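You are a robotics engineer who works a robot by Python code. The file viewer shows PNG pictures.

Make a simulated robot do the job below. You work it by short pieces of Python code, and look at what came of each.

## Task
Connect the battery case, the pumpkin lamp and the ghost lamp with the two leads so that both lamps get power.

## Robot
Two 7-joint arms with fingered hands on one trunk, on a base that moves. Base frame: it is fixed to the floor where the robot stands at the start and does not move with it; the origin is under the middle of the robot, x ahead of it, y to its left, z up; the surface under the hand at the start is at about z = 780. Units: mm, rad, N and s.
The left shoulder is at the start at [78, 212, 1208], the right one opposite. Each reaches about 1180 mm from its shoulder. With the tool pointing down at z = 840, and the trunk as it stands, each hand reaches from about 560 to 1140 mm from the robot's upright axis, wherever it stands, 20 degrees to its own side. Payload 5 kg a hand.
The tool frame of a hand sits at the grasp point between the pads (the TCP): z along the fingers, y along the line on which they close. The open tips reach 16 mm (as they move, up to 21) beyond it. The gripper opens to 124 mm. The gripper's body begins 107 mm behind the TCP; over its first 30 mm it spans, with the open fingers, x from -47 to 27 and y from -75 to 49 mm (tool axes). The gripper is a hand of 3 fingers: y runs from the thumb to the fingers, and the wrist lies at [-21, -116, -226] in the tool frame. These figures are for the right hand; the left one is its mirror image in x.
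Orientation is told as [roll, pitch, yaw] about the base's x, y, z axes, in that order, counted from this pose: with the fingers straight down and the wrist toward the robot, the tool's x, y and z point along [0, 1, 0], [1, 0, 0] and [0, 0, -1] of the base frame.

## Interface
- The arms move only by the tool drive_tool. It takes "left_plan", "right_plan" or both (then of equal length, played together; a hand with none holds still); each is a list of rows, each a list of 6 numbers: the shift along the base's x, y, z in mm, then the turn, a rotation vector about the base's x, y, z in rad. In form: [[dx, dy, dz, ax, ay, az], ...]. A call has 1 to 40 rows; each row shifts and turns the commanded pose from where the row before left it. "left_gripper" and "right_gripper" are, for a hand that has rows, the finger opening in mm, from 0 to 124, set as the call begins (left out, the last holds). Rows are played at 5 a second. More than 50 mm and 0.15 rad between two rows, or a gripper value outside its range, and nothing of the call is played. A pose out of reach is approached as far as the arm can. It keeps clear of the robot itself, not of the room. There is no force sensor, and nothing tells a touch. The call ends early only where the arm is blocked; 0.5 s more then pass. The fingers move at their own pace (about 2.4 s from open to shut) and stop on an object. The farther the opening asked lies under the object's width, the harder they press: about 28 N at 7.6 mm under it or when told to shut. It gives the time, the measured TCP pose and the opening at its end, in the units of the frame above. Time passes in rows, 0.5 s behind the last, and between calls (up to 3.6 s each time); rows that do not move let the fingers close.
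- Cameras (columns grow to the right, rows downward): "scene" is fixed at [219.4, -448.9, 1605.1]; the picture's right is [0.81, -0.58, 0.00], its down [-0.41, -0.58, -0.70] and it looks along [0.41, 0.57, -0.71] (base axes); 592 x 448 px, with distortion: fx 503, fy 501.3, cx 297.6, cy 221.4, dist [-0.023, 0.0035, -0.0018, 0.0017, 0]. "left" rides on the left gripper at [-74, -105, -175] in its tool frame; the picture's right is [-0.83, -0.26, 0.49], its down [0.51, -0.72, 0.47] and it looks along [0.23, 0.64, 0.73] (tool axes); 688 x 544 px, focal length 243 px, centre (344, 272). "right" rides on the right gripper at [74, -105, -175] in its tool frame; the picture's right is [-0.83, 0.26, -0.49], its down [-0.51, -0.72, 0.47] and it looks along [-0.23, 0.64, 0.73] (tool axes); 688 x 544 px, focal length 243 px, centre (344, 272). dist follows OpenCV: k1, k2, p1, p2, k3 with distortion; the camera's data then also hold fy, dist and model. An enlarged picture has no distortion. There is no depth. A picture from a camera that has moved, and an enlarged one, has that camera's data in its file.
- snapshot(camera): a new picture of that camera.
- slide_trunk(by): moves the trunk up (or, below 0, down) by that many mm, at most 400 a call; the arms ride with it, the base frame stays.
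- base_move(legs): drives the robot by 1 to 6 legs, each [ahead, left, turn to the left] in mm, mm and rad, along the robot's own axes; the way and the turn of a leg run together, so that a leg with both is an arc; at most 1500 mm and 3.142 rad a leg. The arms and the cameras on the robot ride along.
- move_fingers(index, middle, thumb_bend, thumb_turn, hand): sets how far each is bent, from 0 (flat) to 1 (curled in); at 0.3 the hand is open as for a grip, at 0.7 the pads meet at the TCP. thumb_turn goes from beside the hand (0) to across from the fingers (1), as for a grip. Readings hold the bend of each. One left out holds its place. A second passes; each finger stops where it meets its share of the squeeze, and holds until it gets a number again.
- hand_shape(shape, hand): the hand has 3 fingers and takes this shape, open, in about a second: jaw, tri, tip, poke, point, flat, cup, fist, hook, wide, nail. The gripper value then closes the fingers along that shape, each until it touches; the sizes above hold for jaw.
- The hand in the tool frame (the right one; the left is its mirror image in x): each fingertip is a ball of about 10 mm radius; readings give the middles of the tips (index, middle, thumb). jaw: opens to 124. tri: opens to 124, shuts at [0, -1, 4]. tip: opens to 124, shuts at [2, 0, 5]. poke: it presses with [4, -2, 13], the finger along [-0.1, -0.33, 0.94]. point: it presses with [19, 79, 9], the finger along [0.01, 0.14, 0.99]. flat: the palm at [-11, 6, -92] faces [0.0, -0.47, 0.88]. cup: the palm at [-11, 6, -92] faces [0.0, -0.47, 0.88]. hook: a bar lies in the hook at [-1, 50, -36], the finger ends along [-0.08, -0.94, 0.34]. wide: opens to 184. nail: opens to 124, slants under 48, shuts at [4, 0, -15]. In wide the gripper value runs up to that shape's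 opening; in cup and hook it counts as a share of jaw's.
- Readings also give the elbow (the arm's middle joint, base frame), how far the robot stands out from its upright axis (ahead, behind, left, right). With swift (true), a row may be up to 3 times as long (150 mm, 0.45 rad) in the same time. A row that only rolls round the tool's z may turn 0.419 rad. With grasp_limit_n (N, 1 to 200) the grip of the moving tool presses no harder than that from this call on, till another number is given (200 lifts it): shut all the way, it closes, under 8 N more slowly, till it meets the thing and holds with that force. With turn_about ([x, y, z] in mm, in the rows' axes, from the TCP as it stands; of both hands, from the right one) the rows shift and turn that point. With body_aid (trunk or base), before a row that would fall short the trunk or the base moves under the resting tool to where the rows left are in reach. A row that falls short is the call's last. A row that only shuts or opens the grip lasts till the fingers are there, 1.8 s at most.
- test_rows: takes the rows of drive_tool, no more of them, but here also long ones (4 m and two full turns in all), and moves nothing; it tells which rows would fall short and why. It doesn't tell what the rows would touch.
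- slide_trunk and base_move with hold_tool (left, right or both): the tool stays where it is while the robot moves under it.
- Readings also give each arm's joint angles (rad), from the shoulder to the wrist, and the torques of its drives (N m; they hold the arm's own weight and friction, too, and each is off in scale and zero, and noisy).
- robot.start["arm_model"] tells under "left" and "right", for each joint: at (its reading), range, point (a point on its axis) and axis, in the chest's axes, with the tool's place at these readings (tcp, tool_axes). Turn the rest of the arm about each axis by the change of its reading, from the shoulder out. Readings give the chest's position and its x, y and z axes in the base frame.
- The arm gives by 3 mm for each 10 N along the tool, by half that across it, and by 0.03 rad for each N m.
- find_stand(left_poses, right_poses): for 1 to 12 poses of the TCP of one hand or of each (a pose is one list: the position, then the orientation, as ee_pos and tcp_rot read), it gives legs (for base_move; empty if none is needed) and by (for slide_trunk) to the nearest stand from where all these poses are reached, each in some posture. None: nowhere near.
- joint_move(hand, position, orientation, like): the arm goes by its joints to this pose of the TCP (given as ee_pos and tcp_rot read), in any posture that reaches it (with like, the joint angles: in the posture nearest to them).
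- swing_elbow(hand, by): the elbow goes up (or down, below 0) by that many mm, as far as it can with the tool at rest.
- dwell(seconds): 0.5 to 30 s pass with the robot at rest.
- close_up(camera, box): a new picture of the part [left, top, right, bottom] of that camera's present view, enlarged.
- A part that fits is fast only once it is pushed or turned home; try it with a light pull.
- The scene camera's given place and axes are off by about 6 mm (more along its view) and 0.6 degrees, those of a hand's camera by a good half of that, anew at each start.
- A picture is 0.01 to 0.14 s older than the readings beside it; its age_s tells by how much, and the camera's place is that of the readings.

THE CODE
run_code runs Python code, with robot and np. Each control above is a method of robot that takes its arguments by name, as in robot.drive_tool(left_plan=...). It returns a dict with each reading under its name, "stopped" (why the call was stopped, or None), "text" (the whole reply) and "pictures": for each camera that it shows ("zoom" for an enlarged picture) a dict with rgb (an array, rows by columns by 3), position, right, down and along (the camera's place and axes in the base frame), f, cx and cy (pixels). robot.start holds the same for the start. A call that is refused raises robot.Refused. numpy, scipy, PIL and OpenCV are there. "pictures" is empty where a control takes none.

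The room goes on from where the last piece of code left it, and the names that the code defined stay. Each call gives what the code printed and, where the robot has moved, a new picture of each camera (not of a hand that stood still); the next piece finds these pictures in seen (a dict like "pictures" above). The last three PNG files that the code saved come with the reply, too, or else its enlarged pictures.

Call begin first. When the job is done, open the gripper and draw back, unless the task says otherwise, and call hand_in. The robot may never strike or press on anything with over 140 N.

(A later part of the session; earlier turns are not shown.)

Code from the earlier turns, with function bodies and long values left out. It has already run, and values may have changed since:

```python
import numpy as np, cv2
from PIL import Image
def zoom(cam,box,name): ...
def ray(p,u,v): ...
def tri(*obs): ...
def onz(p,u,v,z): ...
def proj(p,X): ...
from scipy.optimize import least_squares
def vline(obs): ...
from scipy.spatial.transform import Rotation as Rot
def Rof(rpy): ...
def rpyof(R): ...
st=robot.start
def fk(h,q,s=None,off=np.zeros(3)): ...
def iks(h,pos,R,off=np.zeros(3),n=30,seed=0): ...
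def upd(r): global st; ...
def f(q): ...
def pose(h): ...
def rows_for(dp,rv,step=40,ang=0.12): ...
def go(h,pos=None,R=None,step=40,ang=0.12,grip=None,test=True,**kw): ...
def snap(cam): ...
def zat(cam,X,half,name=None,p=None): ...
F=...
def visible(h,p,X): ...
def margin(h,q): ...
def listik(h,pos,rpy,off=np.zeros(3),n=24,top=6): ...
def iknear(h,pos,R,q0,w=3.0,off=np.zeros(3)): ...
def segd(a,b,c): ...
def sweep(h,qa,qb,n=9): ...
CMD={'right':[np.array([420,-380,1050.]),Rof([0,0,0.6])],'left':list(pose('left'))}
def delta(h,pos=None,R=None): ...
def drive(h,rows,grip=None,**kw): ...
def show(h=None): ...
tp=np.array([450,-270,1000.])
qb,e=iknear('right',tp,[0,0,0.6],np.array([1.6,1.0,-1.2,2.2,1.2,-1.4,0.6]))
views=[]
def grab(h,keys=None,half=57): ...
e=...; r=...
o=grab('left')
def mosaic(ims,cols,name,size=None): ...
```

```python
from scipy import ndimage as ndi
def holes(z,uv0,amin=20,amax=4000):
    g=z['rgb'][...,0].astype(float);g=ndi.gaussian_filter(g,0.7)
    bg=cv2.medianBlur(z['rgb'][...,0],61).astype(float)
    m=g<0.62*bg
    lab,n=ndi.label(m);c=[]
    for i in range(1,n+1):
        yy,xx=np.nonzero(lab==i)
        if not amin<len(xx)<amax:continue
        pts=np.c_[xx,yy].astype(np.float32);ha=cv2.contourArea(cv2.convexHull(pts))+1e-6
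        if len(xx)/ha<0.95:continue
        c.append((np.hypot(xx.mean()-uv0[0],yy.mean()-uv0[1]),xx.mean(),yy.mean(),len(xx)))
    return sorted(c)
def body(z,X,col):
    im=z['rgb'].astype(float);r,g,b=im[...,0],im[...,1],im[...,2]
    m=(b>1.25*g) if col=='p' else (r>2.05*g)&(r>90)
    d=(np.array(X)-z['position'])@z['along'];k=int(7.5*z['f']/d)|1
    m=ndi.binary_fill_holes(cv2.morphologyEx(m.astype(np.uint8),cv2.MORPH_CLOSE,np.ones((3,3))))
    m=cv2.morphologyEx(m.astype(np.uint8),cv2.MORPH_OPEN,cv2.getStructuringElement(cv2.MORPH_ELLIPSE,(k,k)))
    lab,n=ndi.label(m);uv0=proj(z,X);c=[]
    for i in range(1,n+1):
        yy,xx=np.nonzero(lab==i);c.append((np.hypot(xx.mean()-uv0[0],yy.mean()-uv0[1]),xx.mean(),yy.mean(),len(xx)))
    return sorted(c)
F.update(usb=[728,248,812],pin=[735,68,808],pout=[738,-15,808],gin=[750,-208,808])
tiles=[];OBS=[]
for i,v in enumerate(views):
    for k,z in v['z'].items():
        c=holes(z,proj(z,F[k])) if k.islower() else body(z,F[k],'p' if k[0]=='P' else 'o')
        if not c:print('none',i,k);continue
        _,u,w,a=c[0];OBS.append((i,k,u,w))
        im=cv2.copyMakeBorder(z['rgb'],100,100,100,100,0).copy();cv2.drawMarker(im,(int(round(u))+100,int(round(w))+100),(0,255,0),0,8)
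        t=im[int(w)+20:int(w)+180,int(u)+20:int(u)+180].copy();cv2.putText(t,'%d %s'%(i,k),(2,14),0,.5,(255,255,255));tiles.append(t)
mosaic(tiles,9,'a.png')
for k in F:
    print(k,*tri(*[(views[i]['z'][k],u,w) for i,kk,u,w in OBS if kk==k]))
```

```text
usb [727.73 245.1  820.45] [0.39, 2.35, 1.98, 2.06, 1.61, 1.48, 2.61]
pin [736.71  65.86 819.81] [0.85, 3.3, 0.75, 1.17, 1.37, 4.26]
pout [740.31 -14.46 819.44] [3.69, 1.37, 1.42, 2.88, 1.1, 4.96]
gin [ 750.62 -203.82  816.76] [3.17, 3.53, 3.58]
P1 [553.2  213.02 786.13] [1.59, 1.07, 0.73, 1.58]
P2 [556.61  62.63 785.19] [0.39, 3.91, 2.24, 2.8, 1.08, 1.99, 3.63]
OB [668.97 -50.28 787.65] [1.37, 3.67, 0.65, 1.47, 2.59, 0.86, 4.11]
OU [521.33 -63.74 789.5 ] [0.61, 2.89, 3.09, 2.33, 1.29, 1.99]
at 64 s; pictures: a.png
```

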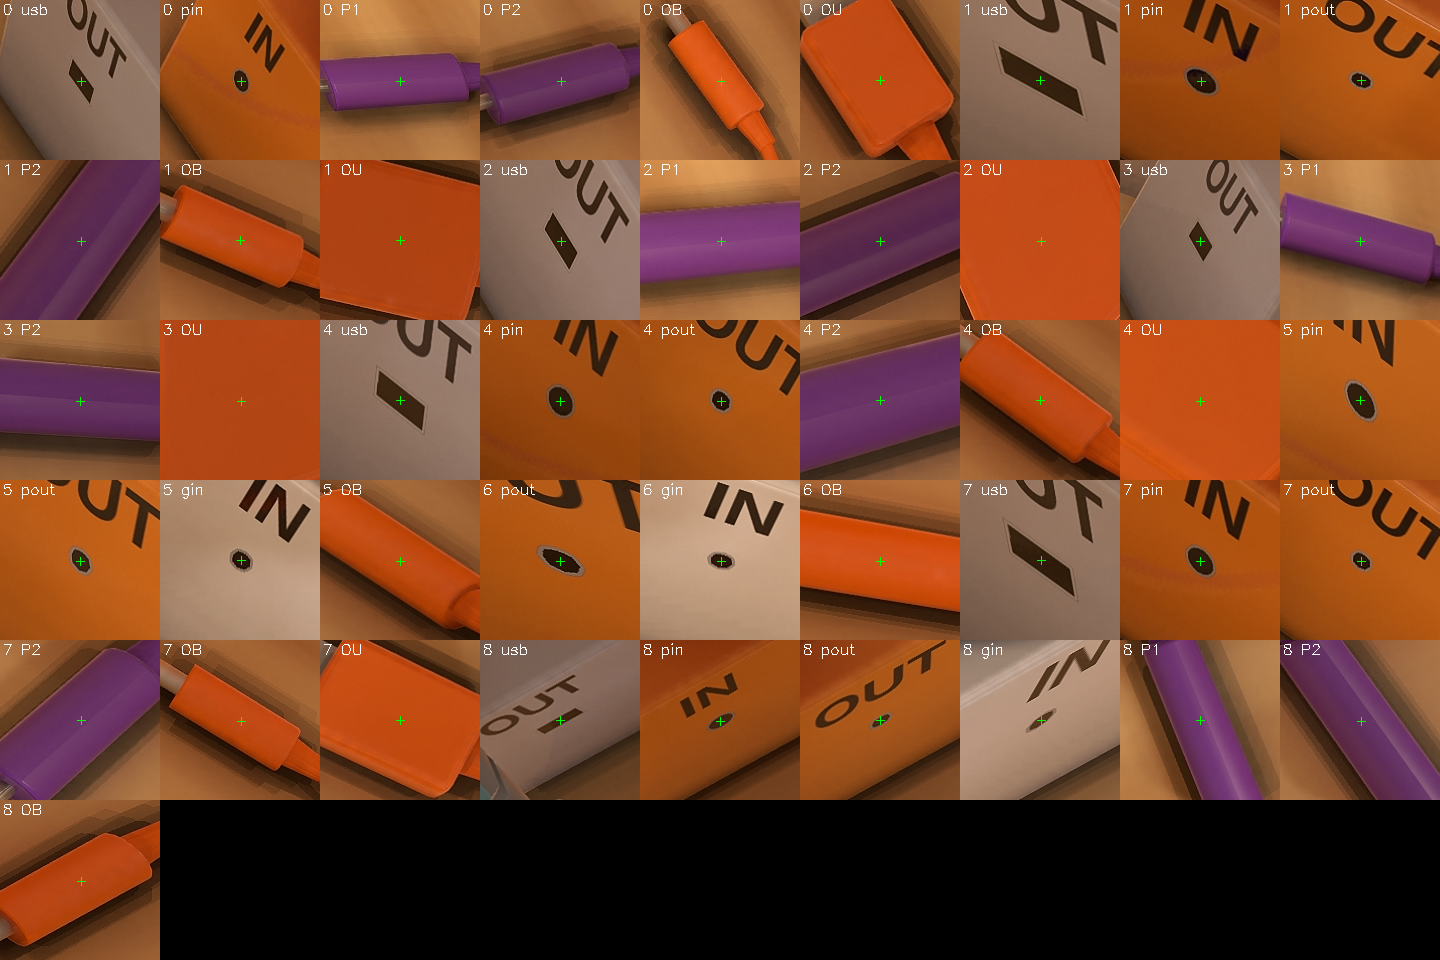

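```python
def camT(p): return np.array(p['position'],float),np.array([p['right'],p['down'],p['along']]).T
def orth(M):
    U,_,V=np.linalg.svd(M);return U@V
MNT={}
for h in ['right','left']:
    ts=[];Rs=[]
    for v in views:
        if v['h']==h:
            c,Rc=camT(v['p']);t,R=v['pose'];ts.append(R.T@(c-t));Rs.append(R.T@Rc)
    print(h,np.array(ts));MNT[h]=[np.mean(ts,0),orth(np.mean(Rs,0))]
MN0={h:[a.copy() for a in MNT[h]] for h in MNT}
for v in views:
    print(v['pose'][0]-v['cmd'][0],1000*Rot.from_matrix(v['pose'][1]@v['cmd'][1].T).as_rotvec())
def bundle(views,OBS,F,keys,sp=0.7,sr=0.003,verbose=True):
    nv=len(views);hs=['right','left']
    def unpack(x):
        M={h:[MN0[h][0]+x[6*j:6*j+3],Rot.from_rotvec(x[6*j+3:6*j+6]).as_matrix()@MN0[h][1]] for j,h in enumerate(hs)}
        V=x[12:12+6*nv].reshape(nv,6);P=dict(zip(keys,x[12+6*nv:].reshape(-1,3)));return M,V,P
    def f(x):
        M,V,P=unpack(x);res=[];C=[]
        for i,v in enumerate(views):
            t=v['cmd'][0]+V[i,:3];R=Rot.from_rotvec(V[i,3:]).as_matrix()@v['cmd'][1]
            C.append((t+R@M[v['h']][0],R@M[v['h']][1]))
        for i,k,u,w in OBS:
            z=views[i]['z'][k];d=C[i][1].T@(P[k]-C[i][0]);s=1.0 if k.islower() else 5.0
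            res+=[(z['cx']+z['f']*d[0]/d[2]-u)/s,(z['cy']+z['f']*d[1]/d[2]-w)/s]
        pr=[x[0:3]/2.5,x[3:6]/0.005,x[6:9]/2.5,x[9:12]/0.005,(V[:,:3]/sp).ravel(),(V[:,3:]/sr).ravel()]
        return np.r_[res,np.concatenate(pr)]
    x0=np.r_[np.zeros(12+6*nv),np.concatenate([F[k] for k in keys])].astype(float)
    r=least_squares(f,x0,x_scale='jac',loss='soft_l1',f_scale=2);M,V,P=unpack(r.x)
    if verbose:
        print('mount',r.x[:12]*np.tile([1,1,1,1000,1000,1000],2));print(V*[1,1,1,1000,1000,1000]);print('rms',np.sqrt(np.mean(r.fun[:2*len(OBS)]**2)))
        for k in keys:print(k,P[k])
    return M,V,P
M,V,P=bundle(views,OBS,F,list(F))
```

```text
right [[  74.49 -106.77 -175.73]
 [  72.44 -105.09 -177.67]
 [  74.2  -104.78 -175.18]
 [  75.11 -104.41 -174.01]
 [  73.51 -105.53 -174.08]
 [  73.69 -106.03 -177.42]
 [  74.83 -105.46 -176.96]
 [  74.2  -105.5  -175.08]]
left [[ -72.81 -106.55 -175.17]]
[ 1.9  0.1 -0.7] [-0.61  4.43 -0.  ]
[ 0.9  0.9 -0.5] [ 2. -2. -2.]
[ 0.3  1.4 -1.1] [-0.12 -1.41 -1.  ]
[ 0.3 -0.9  0. ] [-2.25 -5.37  1.22]
[1.  1.4 2.2] [ 1.76 -5.74 -6.  ]
[ 1.2  0.4 -0.8] [ 4.08 -5.29  3.6 ]
[-0.6 -0.5 -1.2] [ 1.61 -1.55 -3.  ]
[ 0.1  0.9 -0. ] [-5.84 -1.58 -2.4 ]
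[ 0.9 -0.2 -4. ] [-0.01  4.   -1.  ]
mount [ 3.79 -1.01  0.75  4.46  5.56  4.34 -1.44 -2.12  0.05  2.56  0.77  2.22]
[[-0.02 -0.31 -0.26 -1.04  1.51  0.51]
 [-0.4   0.24  0.36  2.91  0.34  0.22]
 [-0.18  0.45 -0.49 -0.43 -0.04  1.03]
 [-0.02 -0.82 -0.27 -0.73 -0.44 -3.83]
 [ 0.93  0.31  0.75  4.19 -0.99 -1.89]
 [-0.01 -0.33  0.48  2.07 -0.91  1.42]
 [-0.14  0.19 -0.14 -0.15  0.2   1.9 ]
 [ 0.13  0.29 -0.35 -5.25  1.05 -0.49]
 [-0.15 -0.11 -0.    0.64  0.39 -0.78]]
rms 0.34308608048712186
usb [724.99 248.01 818.62]
pin [733.21  68.04 818.65]
pout [736.49 -11.89 818.99]
gin [ 744.62 -200.81  819.95]
P1 [548.64 213.8  786.43]
P2 [551.82  64.38 786.28]
OB [664.5  -47.17 788.22]
OU [516.56 -60.83 787.87]
at 64 s; pictures: none, as the robot has not moved
```

```python
for k in F: F[k]=P[k].copy()
MNT['right']=M['right']
def fix(p,h):
    t,R=CMD[h];c=t+R@MNT[h][0];Rc=R@MNT[h][1];q=dict(p);q.update(position=c,right=Rc[:,0],down=Rc[:,1],along=Rc[:,2]);return q
go('right',[600,-60,960],[0.3,0,0.1])
go('right',[620,40,1020],[1.3,0,0]);show('right')
r=drive('right',[[0]*6]*3,12);print(r['right_fingertips'],r['right_finger_gap'])
t,R=CMD['right'];z=zat('left',t+R@[4,0,-25],70,'a.png')
r=drive('right',[[0]*6]*3,24);print(r['right_fingertips'],r['right_finger_gap'])
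z=zat('left',t+R@[4,0,-25],70,'b.png')
Image.fromarray(snap('left')['rgb']).save('c.png')
```

```text
right cmd [ 620.   40. 1020.] [1.3, 0.0, 0.0] read [ 619.1   38.4 1020.3] [1.301, 0.004, 0.001] gap 21.7 elbow [ 234. -458.  844.] q [ 1.08  0.4  -0.6   1.98  0.83 -0.79  1.35]
[[5.4, 16.2, -13.9], [-13.0, -4.4, -56.6], [2.6, -17.2, -15.8]] 11.8
[[3.5, 21.3, -13.7], [-13.0, -4.4, -56.6], [2.2, -23.3, -15.8]] 23.5
at 70 s; pictures: scene, right, a.png, b.png, c.png
```

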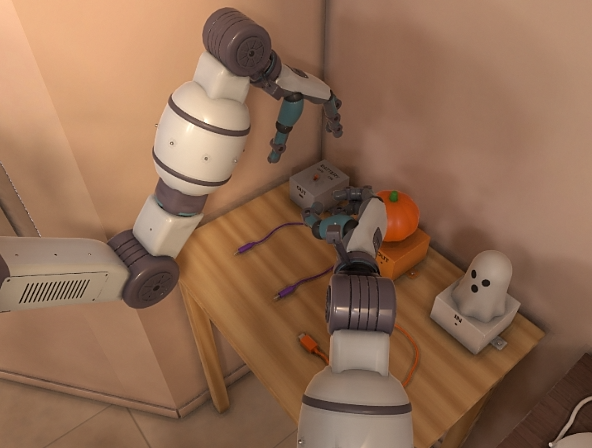

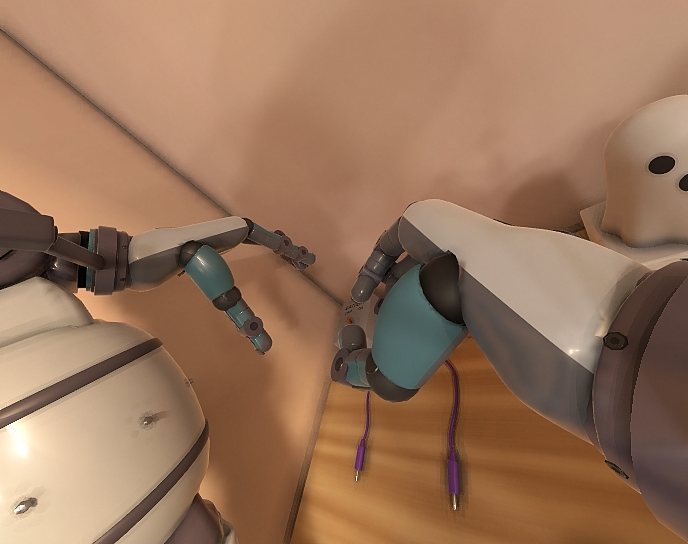

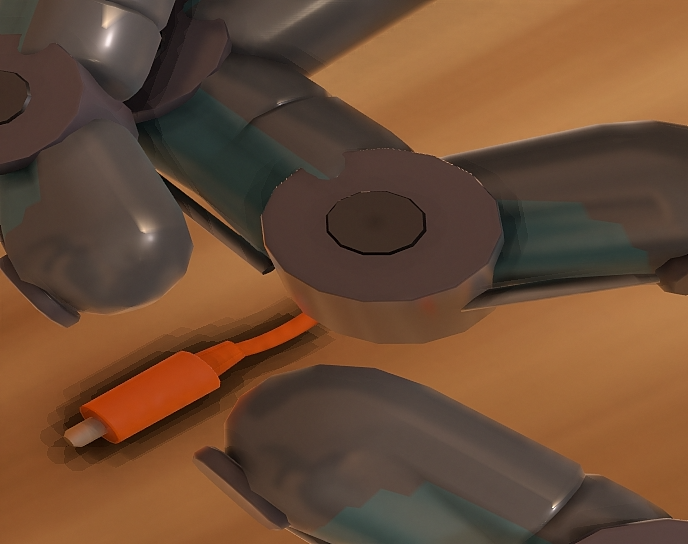

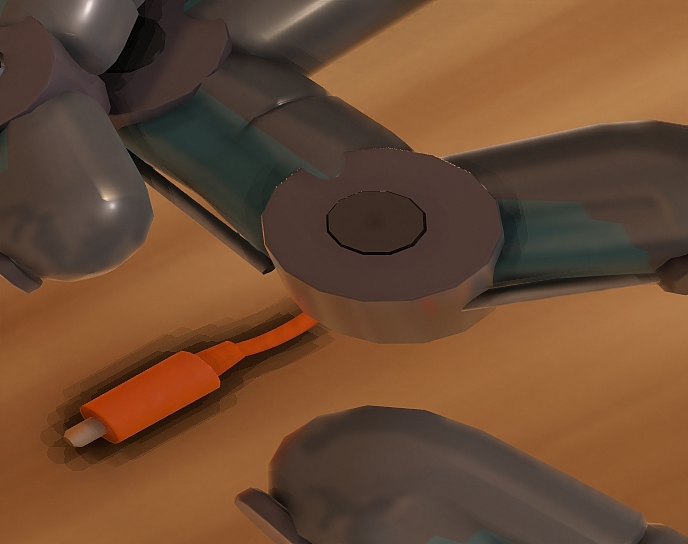

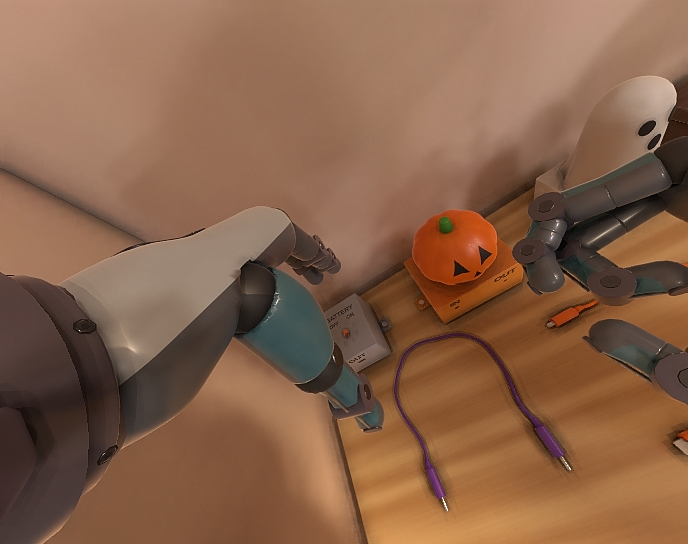

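```python
def Rgrip(h,psi,tilt,fwd=True,roll=0):
    d=np.array([np.cos(psi),np.sin(psi),0]);up=np.array([0,0,1.])
    z=-np.cos(tilt)*up+np.sin(tilt)*d;x=np.cos(tilt)*d+np.sin(tilt)*up
    if (h=='left')==fwd:x=-x
    return Rot.from_rotvec(d*roll).as_matrix()@np.array([x,np.cross(z,x),z]).T
PIN={'right':np.array([4,0,-15.]),'left':np.array([-4,0,-15.])}
YB=0.0436;NB=np.array([np.cos(YB),np.sin(YB),0])
def lk(h,X,psi,tilt,fwd=True,roll=0,off=(0,0,0),top=3):
    R=Rgrip(h,psi,tilt,fwd,roll);print('psi',psi,'tilt',tilt,'roll',roll,'off',off,end=' ')
    return listik(h,(np.array(X)-R@PIN[h]).round(),rpyof(R).round(3),off=off,n=16,top=top)
for k in ['usb','pin','pout','gin']:
    print('==',k)
    lk('left',F[k]-17*NB,YB,0.6)
for k in ['pin','pout','gin']:
    print('==',k)
    lk('right',F[k]-17*NB,YB,0.6)
```

```text
== usb
psi 0.0436 tilt 0.6 roll 0 off (0, 0, 0) left [713. 247. 804.] [-0.6   0.    1.61] 10
    [ 0.9  -0.01 -0.    1.75  2.46  1.56 -1.51] m 0.39 elbow [179. 126. 776.]
    [ 1.97  0.79 -1.91  1.75 -2.5   1.59 -0.16] m 0.36 elbow [ 326.  447. 1154.]
    [ 0.96  0.33 -0.34  1.75 -0.36 -1.75  1.96] m 0.26 elbow [193. 277. 809.]
== pin
psi 0.0436 tilt 0.6 roll 0 off (0, 0, 0) left [721.  68. 804.] [-0.6   0.    1.61] 7
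    [ 0.96 -0.08 -0.32  1.64  2.39  1.74 -1.26] m 0.27 elbow [204.  84. 792.]
    [ 1.02  0.06 -0.47  1.64 -0.59 -1.84  2.01] m 0.17 elbow [226. 145. 803.]
    [ 1.78  0.5  -1.64  1.64 -2.58  1.85 -0.18] m 0.16 elbow [ 383.  331. 1071.]
== pout
psi 0.0436 tilt 0.6 roll 0 off (0, 0, 0) left [725. -12. 804.] [-0.6   0.    1.61] 6
    [ 1.02 -0.11 -0.45  1.54 -0.74 -1.82  2.  ] m 0.19 elbow [226.  63. 809.]
    [ 1.73  0.35 -1.57  1.54 -2.62  1.92 -0.19] m 0.09 elbow [ 401.  264. 1047.]
    [ 2.23  0.17 -2.28  1.54  1.13 -1.51 -2.96] m 0.04 elbow [ 443.  186. 1250.]
== gin
psi 0.0436 tilt 0.6 roll 0 off (0, 0, 0) left [ 733. -201.  805.] [-0.6   0.    1.61] 7
    [ 1.25 -0.25 -0.76  1.17 -0.54 -1.94  2.35] m 0.07 elbow [295.  -9. 885.]
    [ 1.7  -0.04 -1.51  1.17 -2.68  1.96 -0.22] m 0.05 elbow [ 410.   77. 1029.]
    [ 1.14 -0.39 -0.52  1.17  2.28  1.82 -0.94] m 0.01 elbow [249. -66. 872.]
== pin
psi 0.0436 tilt 0.6 roll 0 off (0, 0, 0) right [721.  68. 804.] [ 0.6   0.   -1.53] 7
    [ 1.76 -0.05 -1.62  1.21 -2.58  1.91 -0.19] m 0.10 elbow [ 419. -232. 1052.]
    [ 1.26 -0.22 -0.85  1.21 -0.46 -1.93  2.35] m 0.07 elbow [ 299. -159.  885.]
    [ 1.13 -0.37 -0.59  1.21  2.33  1.81 -0.97] m 0.03 elbow [244. -99. 865.]
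== pout
psi 0.0436 tilt 0.6 roll 0 off (0, 0, 0) right [725. -12. 804.] [ 0.6   0.   -1.53] 8
    [ 1.63  0.11 -1.43  1.38 -2.8   1.97 -0.33] m 0.04 elbow [ 400. -309.  998.]
    [ 1.01 -0.38 -0.4   1.38  2.18  1.69 -1.16] m 0.02 elbow [ 206. -102.  836.]
    [ 1.33  0.   -1.    1.38 -0.2  -1.99  2.44] m 0.02 elbow [ 330. -263.  893.]
== gin
psi 0.0436 tilt 0.6 roll 0 off (0, 0, 0) right [ 733. -201.  805.] [ 0.6   0.   -1.53] 6
    [ 1.02  0.03 -0.46  1.63  2.55  1.78 -1.19] m 0.23 elbow [ 227. -289.  803.]
    [ 1.81  0.48 -1.68  1.63 -2.58  1.79 -0.22] m 0.22 elbow [ 393. -478. 1082.]
    [ 1.15  0.22 -0.71  1.63 -0.31 -1.89  2.18] m 0.12 elbow [ 269. -373.  842.]
at 70 s; pictures: none, as the robot has not moved
```

```python
def gop(h,X,R,**kw): return go(h,np.array(X,float)-R@PIN[h],R,**kw)
def pinch(h): t,R=CMD[h];return t+R@PIN[h]
Rg=Rgrip('right',np.radians(92.5),0.5)
go('right',[610,-60,940],[0.5,0,0.04])
gop('right',F['OB']+[0,0,35],Rg,grip=26);show('right');print(st['right_fingertips'])
zr=fix(zat('right',F['OB']+[0,0,10],57,'a.png'),'right')
zl=zat('left',F['OB']+[0,0,10],57,'b.png')
print(proj(zr,F['OB']))
```

```text
right cmd [664.34 -43.5  808.14] [0.5, 0.0, 0.044] read [663.5 -44.4 810.2] [0.501, 0.007, 0.042] gap 25.5 elbow [ 273. -503.  902.] q [ 1.24  0.52 -0.89  1.79  0.64 -1.09  1.08]
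[[4.2, 22.3, -13.5], [-13.0, -4.4, -56.6], [2.8, -23.9, -16.1]]
[381.65 310.33]
at 74 s; pictures: scene, right, a.png, b.png
```

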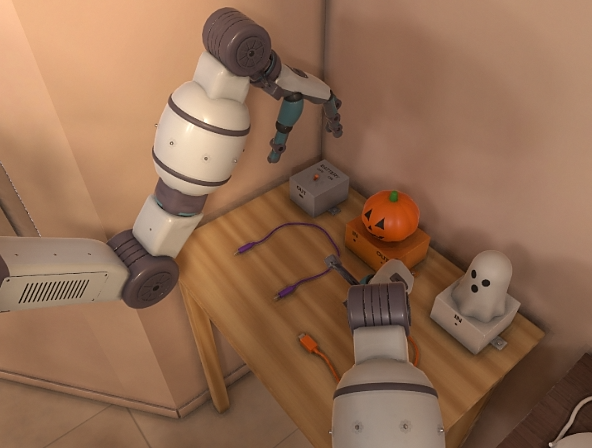

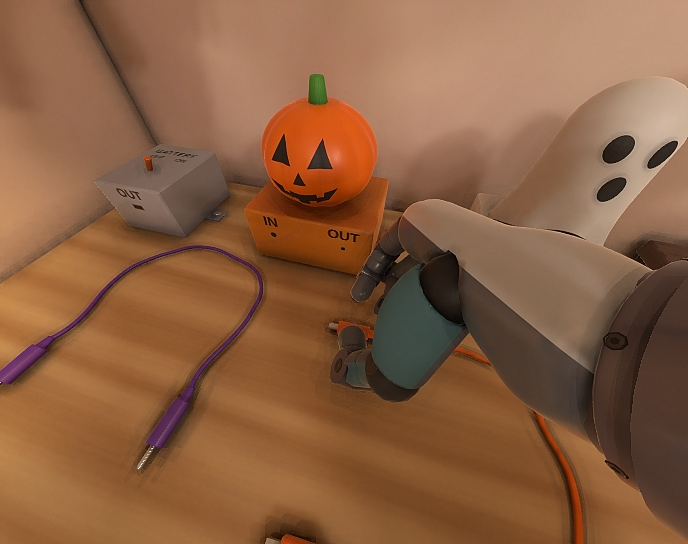

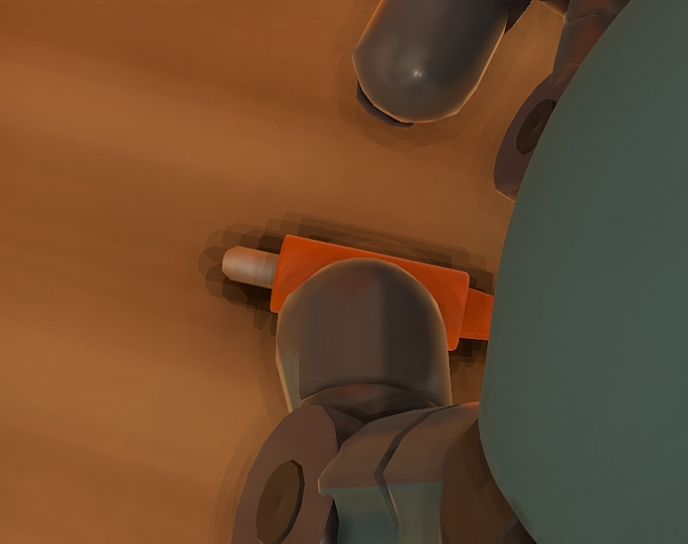

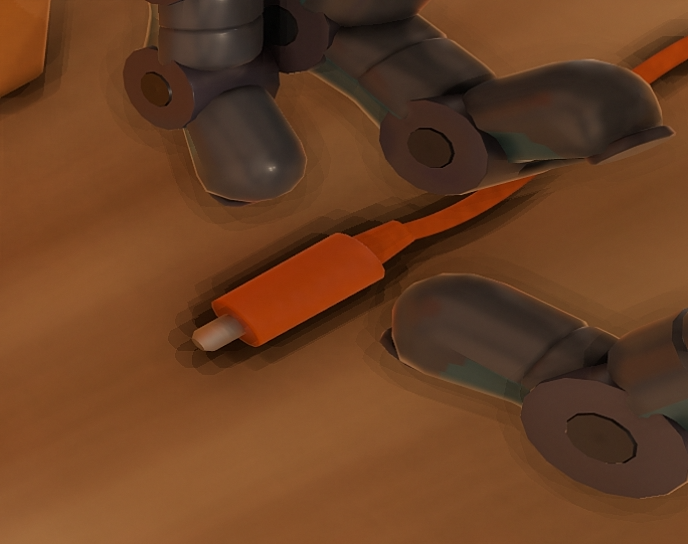

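```python
t,R=CMD['right']
for ft in st['right_fingertips']: print(proj(zr,t+R@np.array(ft)))
def hobs(h,keys,half=57):
    p=snap(h);pf=fix(p,h) if h!='scene' else p;out=[]
    for k in keys:
        if h!='scene' and not visible(h,pf,F[k]):continue
        z=zat(h,F[k],half,p=pf);z=fix(z,h) if h!='scene' else z
        c=holes(z,proj(z,F[k])) if k.islower() else body(z,F[k],'p' if k[0]=='P' else 'o')
        if c: out.append((k,z,c[0][1],c[0][2]));print(k,np.array(c[0][1:3])-proj(z,F[k]))
    return out
o=hobs('right',['usb','pin','pout','P1','P2'])
tq,Rq,_=fk('right',st['right_joint angles']);print(tq-t,Rot.from_matrix(Rq@R.T).as_rotvec()*1000)
print(st['chest position'],st['chest axes'],st['trunk travel left (down, up)'],st['left_ee_pos'],st['right_joint torques'])
Image.fromarray(zr['rgb'][:40,:40]).save('a.png')
```

```text
[424.59  70.83]
[693.12 170.12]
[367.53 351.44]
usb [-0.18 -6.95]
pin [ -3.61 -11.18]
P2 [  3.74 -10.88]
[-2.3  -0.73 -0.95] [ 2.   7.9 -1.4]
[-50.0, -80.3, 1216.9] [[0.8703, 0.0014, -0.4924], [-0.0015, 1.0, 0.0001], [0.4924, 0.0006, 0.8703]] [-402.0, 161.0] [683.1, 175.2, 1033.1] [33.48, 3.48, 11.74, 10.42, -0.67, 1.17, 0.17]
at 74 s; pictures: a.png
```

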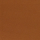

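```python
def stat(h):
    tq,Rq,_=fk(h,st[h+'_joint angles']);t,R=CMD[h]
    print('pinch',pinch(h),'fk-cmd',tq-t,'rd-cmd',pose(h)[0]-t,'tau',np.array(st[h+'_joint torques']),'tips',st[h+'_fingertips'][0],st[h+'_fingertips'][2],'gap',st[h+'_finger_gap'])
ims=[]
for zz in [800,795,793,791,789]:
    gop('right',[665.5,-47.2,zz],Rg,step=10);stat('right')
    ims.append(zat('left',[665,-47,790],45)['rgb'])
mosaic(ims[1:],2,'a.png')
```

```text
pinch [665.5 -47.2 800. ] fk-cmd [-0.46 -1.42  0.15] rd-cmd [-0.34 -0.68  0.58] tau [33.15  3.45 11.19 10.73 -0.72  1.14  0.17] tips [4.2, 22.3, -13.5] [2.8, -23.9, -16.1] gap 25.5
pinch [665.5 -47.2 795. ] fk-cmd [-0.81 -1.41 -0.1 ] rd-cmd [-1.34 -2.08  0.08] tau [33.19  2.45 11.21 10.76 -0.69  1.26  0.16] tips [4.2, 22.3, -13.5] [2.8, -23.9, -16.1] gap 25.5
pinch [665.5 -47.2 793. ] fk-cmd [-0.4  -1.72  0.37] rd-cmd [-0.54 -0.68  1.08] tau [32.89  2.42 11.34 10.38 -0.7   1.21  0.12] tips [4.2, 22.3, -13.5] [2.8, -23.9, -16.1] gap 25.5
pinch [665.5 -47.2 791. ] fk-cmd [-1.11 -1.9  -0.56] rd-cmd [-0.44 -1.08  0.08] tau [33.34  2.8  11.2  10.84 -0.64  1.23  0.13] tips [4.2, 22.3, -13.5] [2.8, -23.9, -16.1] gap 25.5
pinch [665.5 -47.2 789. ] fk-cmd [-1.99 -1.07  0.46] rd-cmd [-0.14 -0.28  2.08] tau [31.74  3.28  9.55  9.65 -0.56  0.68  0.02] tips [4.2, 22.3, -13.5] [3.5, -23.2, -16.6] gap 25.8
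at 77 s; pictures: scene, right, a.png
```

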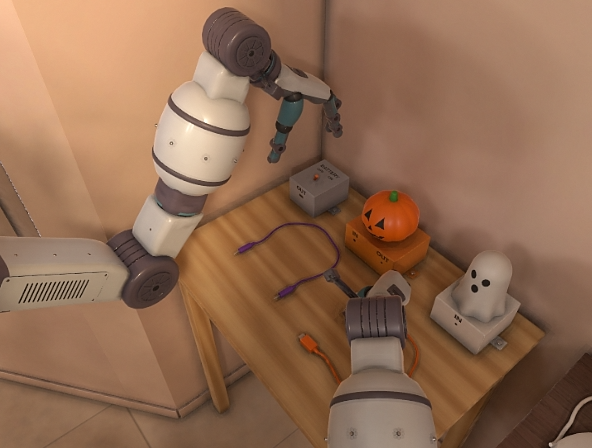

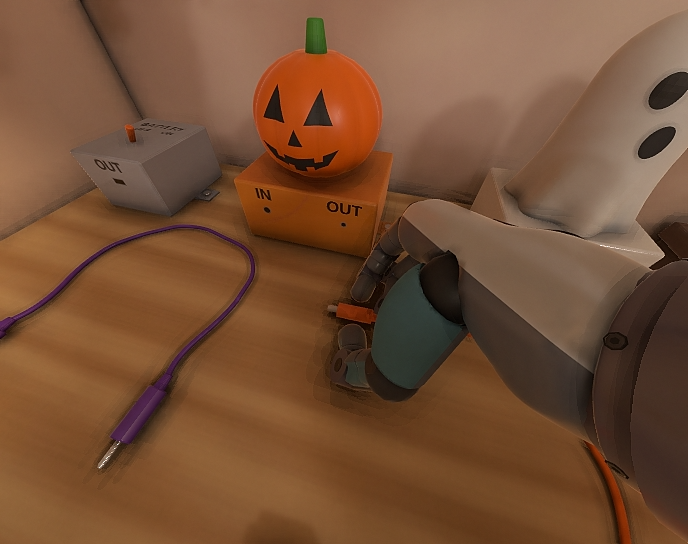

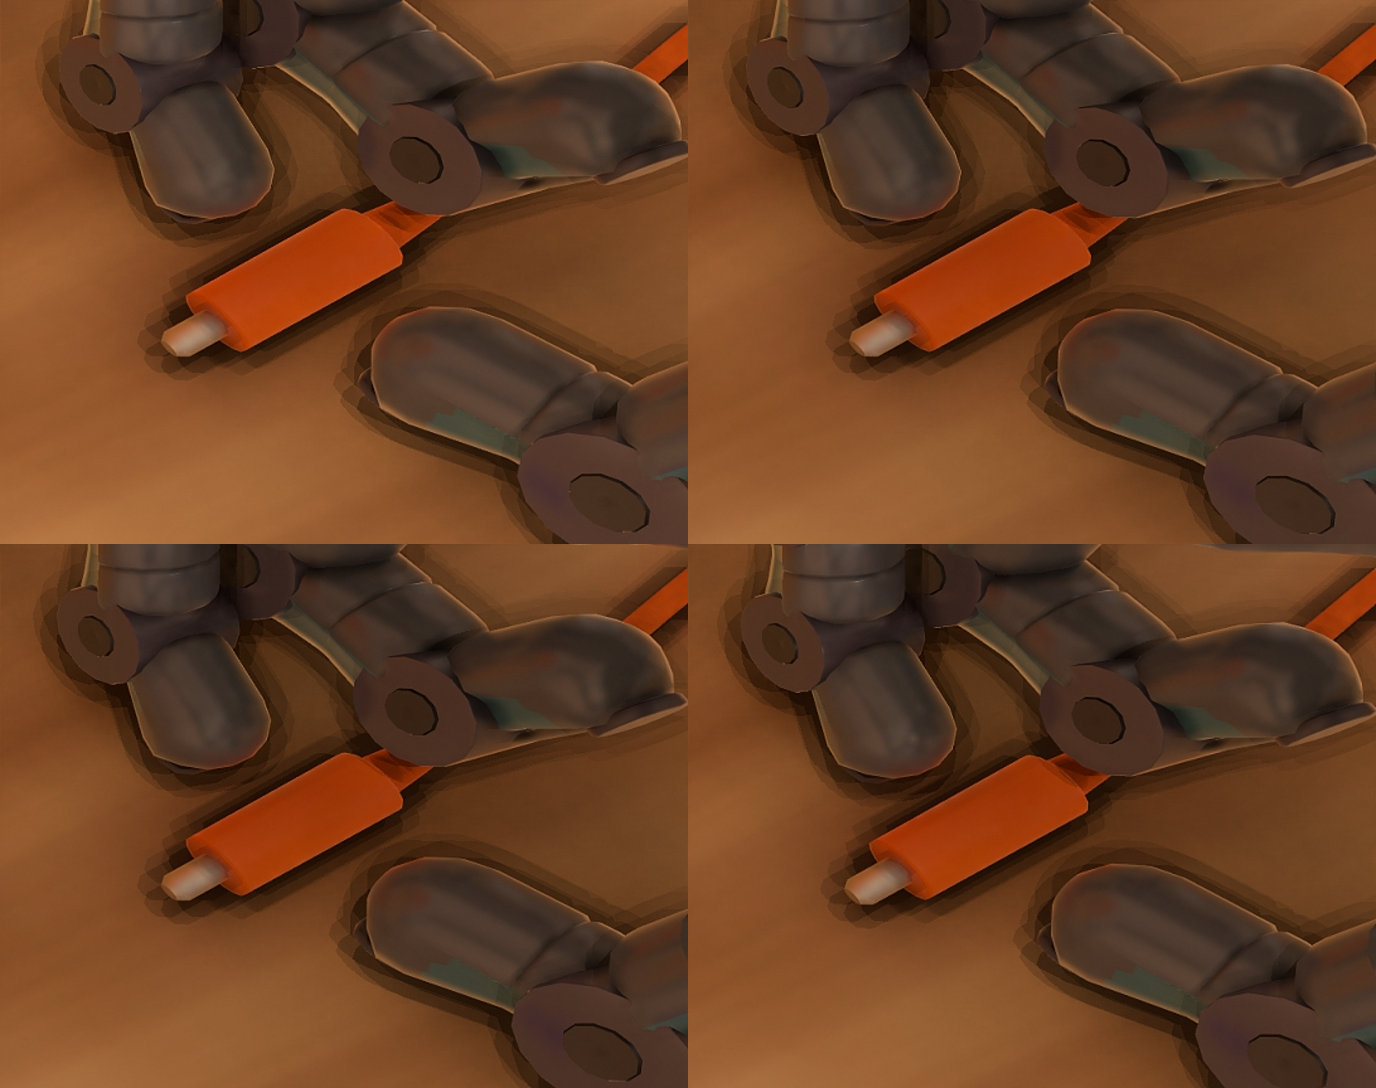

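```python
r=drive('right',[[0]*6]*2,0,grasp_limit_n=6);stat('right')
r=drive('right',[[0]*6]*5);stat('right')
ims=[zat('left',[665,-47,790],45)['rgb'],zat('right',pinch('right'),57,p=fix(snap('right'),'right'))['rgb']]
r=drive('right',[[0,0,4,0,0,0]]*2+[[0,0,8,0,0,0]]*2);stat('right')
ims+=[zat('left',pinch('right'),45)['rgb'],zat('right',pinch('right'),57,p=fix(snap('right'),'right'))['rgb']]
mosaic(ims,2,'a.png')
```

```text
pinch [665.5 -47.2 789. ] fk-cmd [-2.13 -0.48  0.84] rd-cmd [-0.24 -0.08  1.88] tau [31.66  3.61 10.05  9.14 -0.73  0.58  0.04] tips [6.6, 11.8, -14.0] [3.4, -18.0, -16.6] gap 10.0
pinch [665.5 -47.2 789. ] fk-cmd [-2.13 -0.56  0.93] rd-cmd [-0.44 -0.08  1.68] tau [31.83  4.06 10.17  9.51 -0.79  0.81  0.07] tips [5.5, 9.7, -14.4] [3.0, -16.5, -17.0] gap 5.2
pinch [665.5 -47.2 813. ] fk-cmd [ 0.14  0.49 -0.18] rd-cmd [-0.54  1.02 -0.32] tau [34.43  2.81 11.66 10.39 -0.59  1.14  0.12] tips [5.4, 9.7, -13.2] [3.0, -16.5, -17.0] gap 3.7
at 80 s; pictures: scene, right, a.png
```

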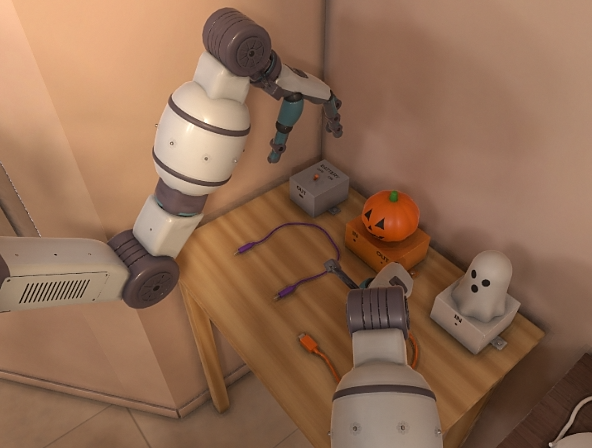

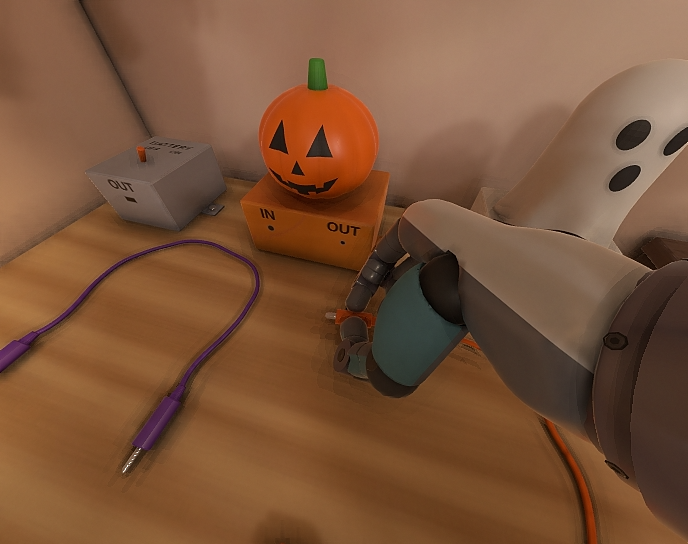

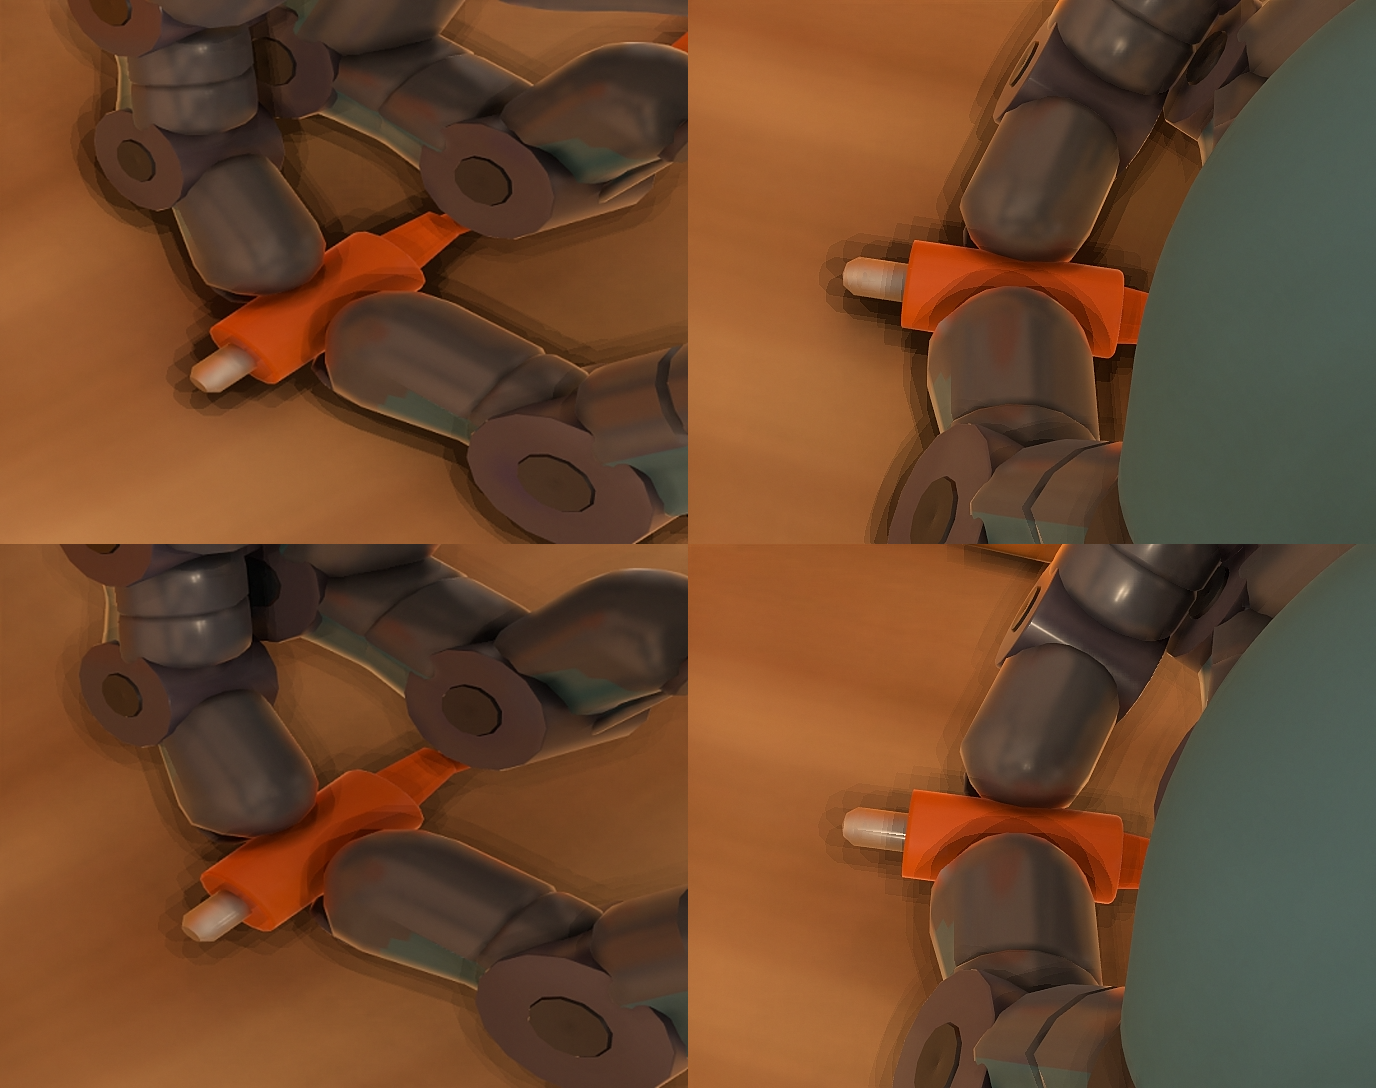

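```python
def zp(h,other=None,half=57):
    a=fix(zat(h,pinch(h),half,p=fix(snap(h),h)),h)
    if other is None:return a
    return a,zat(other,pinch(h),half*0.8)
gop('right',[575,-30,805],Rg,step=12);gop('right',[575,-30,793],Rg,step=6);stat('right')
ims=[zp('right')['rgb']]
for f_ in [10,15,22]:
    drive('right',[[0]*6]*6,0,grasp_limit_n=f_);stat('right');ims.append(zp('right')['rgb'])
mosaic(ims,2,'a.png')
Image.fromarray(snap('left')['rgb']).save('b.png')
```

```text
pinch [575. -30. 793.] fk-cmd [ 0.15  0.85 -0.09] rd-cmd [-0.64  0.12  0.68] tau [28.2   4.14 10.67 11.45 -0.87  1.19  0.24] tips [5.4, 9.7, -13.2] [3.0, -16.5, -17.0] gap 3.7
pinch [575. -30. 793.] fk-cmd [0.32 0.73 0.  ] rd-cmd [-0.74 -0.08  0.78] tau [28.51  3.3  10.51 10.71 -0.8   1.14  0.18] tips [5.4, 9.7, -13.2] [3.0, -15.9, -15.2] gap 3.8
pinch [575. -30. 793.] fk-cmd [0.32 0.73 0.  ] rd-cmd [-0.74 -0.08  0.78] tau [28.56  3.32 10.24 10.91 -0.79  1.12  0.19] tips [6.6, 9.9, -13.3] [3.0, -15.9, -15.2] gap 2.9
pinch [575. -30. 793.] fk-cmd [0.32 0.73 0.  ] rd-cmd [-0.74 -0.08  0.78] tau [28.5   3.3  10.13 11.17 -0.79  1.13  0.18] tips [6.1, 9.4, -14.2] [4.6, -15.1, -16.8] gap 2.7
at 87 s; pictures: scene, right, a.png, b.png
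```

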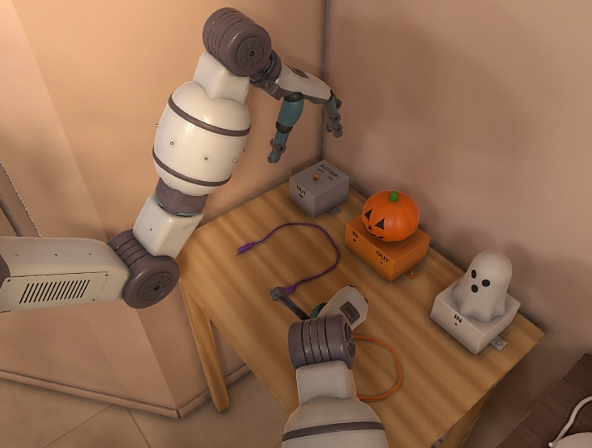

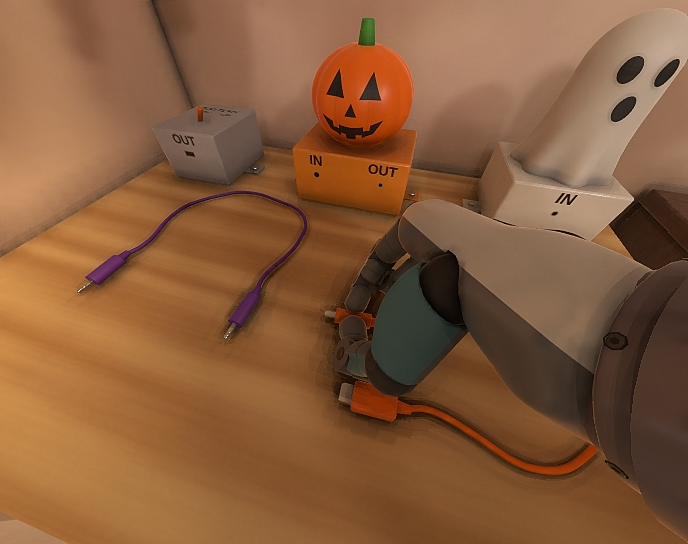

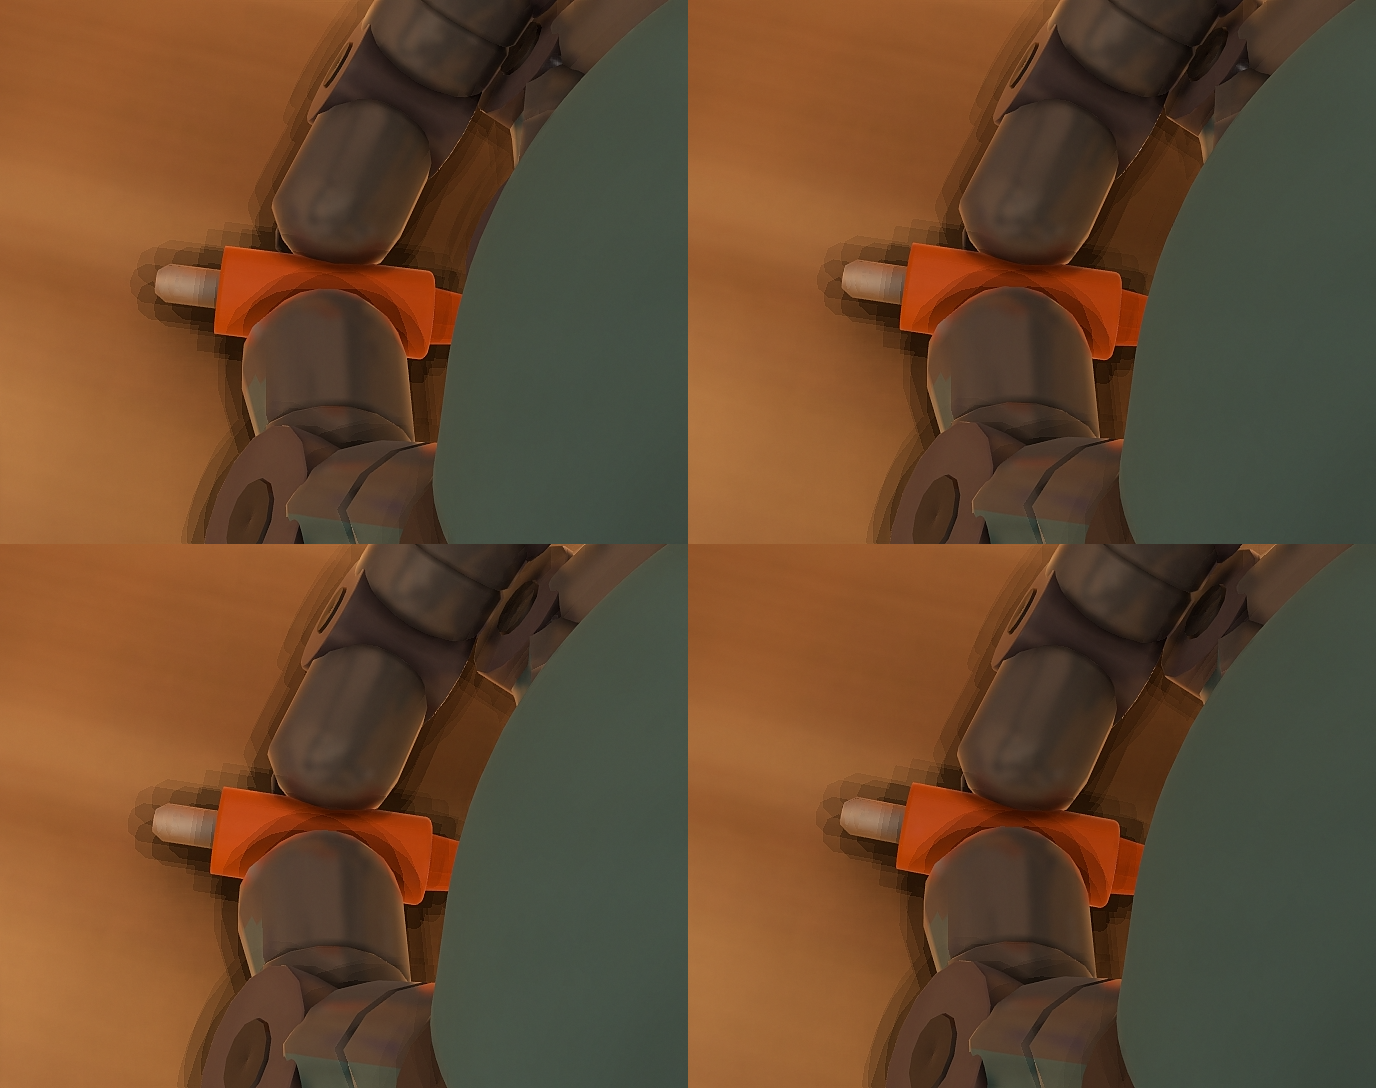

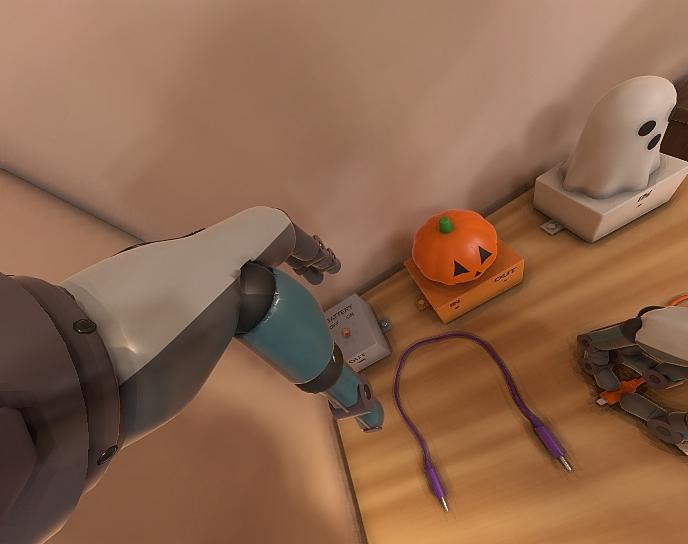

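```python
Rg2=Rgrip('right',np.radians(70),0.5)
drive('right',[[0]*6]*2,0,grasp_limit_n=10)
gop('right',[580,-35,797],Rg2,step=6,ang=0.06);gop('right',[580,-35,791.5],Rg2,step=3);stat('right')
drive('right',[[0]*6]*5,26);stat('right')
go('right',CMD['right'][0]+[0,0,40],step=10)
go('right',[540,-200,960],[0,0,0.3]);show('right')
```

```text
pinch [580.  -35.  791.5] fk-cmd [-0.24 -0.09  1.78] rd-cmd [-0.56  0.04  0.08] tau [26.2   1.61  8.39 11.74 -1.14  0.65  0.11] tips [6.5, 10.9, -13.6] [4.6, -15.1, -16.8] gap 2.2
pinch [580.  -35.  791.5] fk-cmd [-0.33 -0.08  1.86] rd-cmd [-0.66 -0.06 -0.02] tau [26.92  0.91  8.4  11.91 -1.25  0.75  0.19] tips [4.9, 22.7, -13.6] [3.4, -23.0, -16.3] gap 26.8
right cmd [ 540. -200.  960.] [0.0, 0.0, 0.3] read [ 538.7 -200.7  959.3] [0.006, -0.004, 0.3] gap 27.0 elbow [ 257. -618.  998.] q [ 1.39  0.8  -0.8   2.24  0.83 -1.58  0.78]
at 95 s; pictures: scene, right
```

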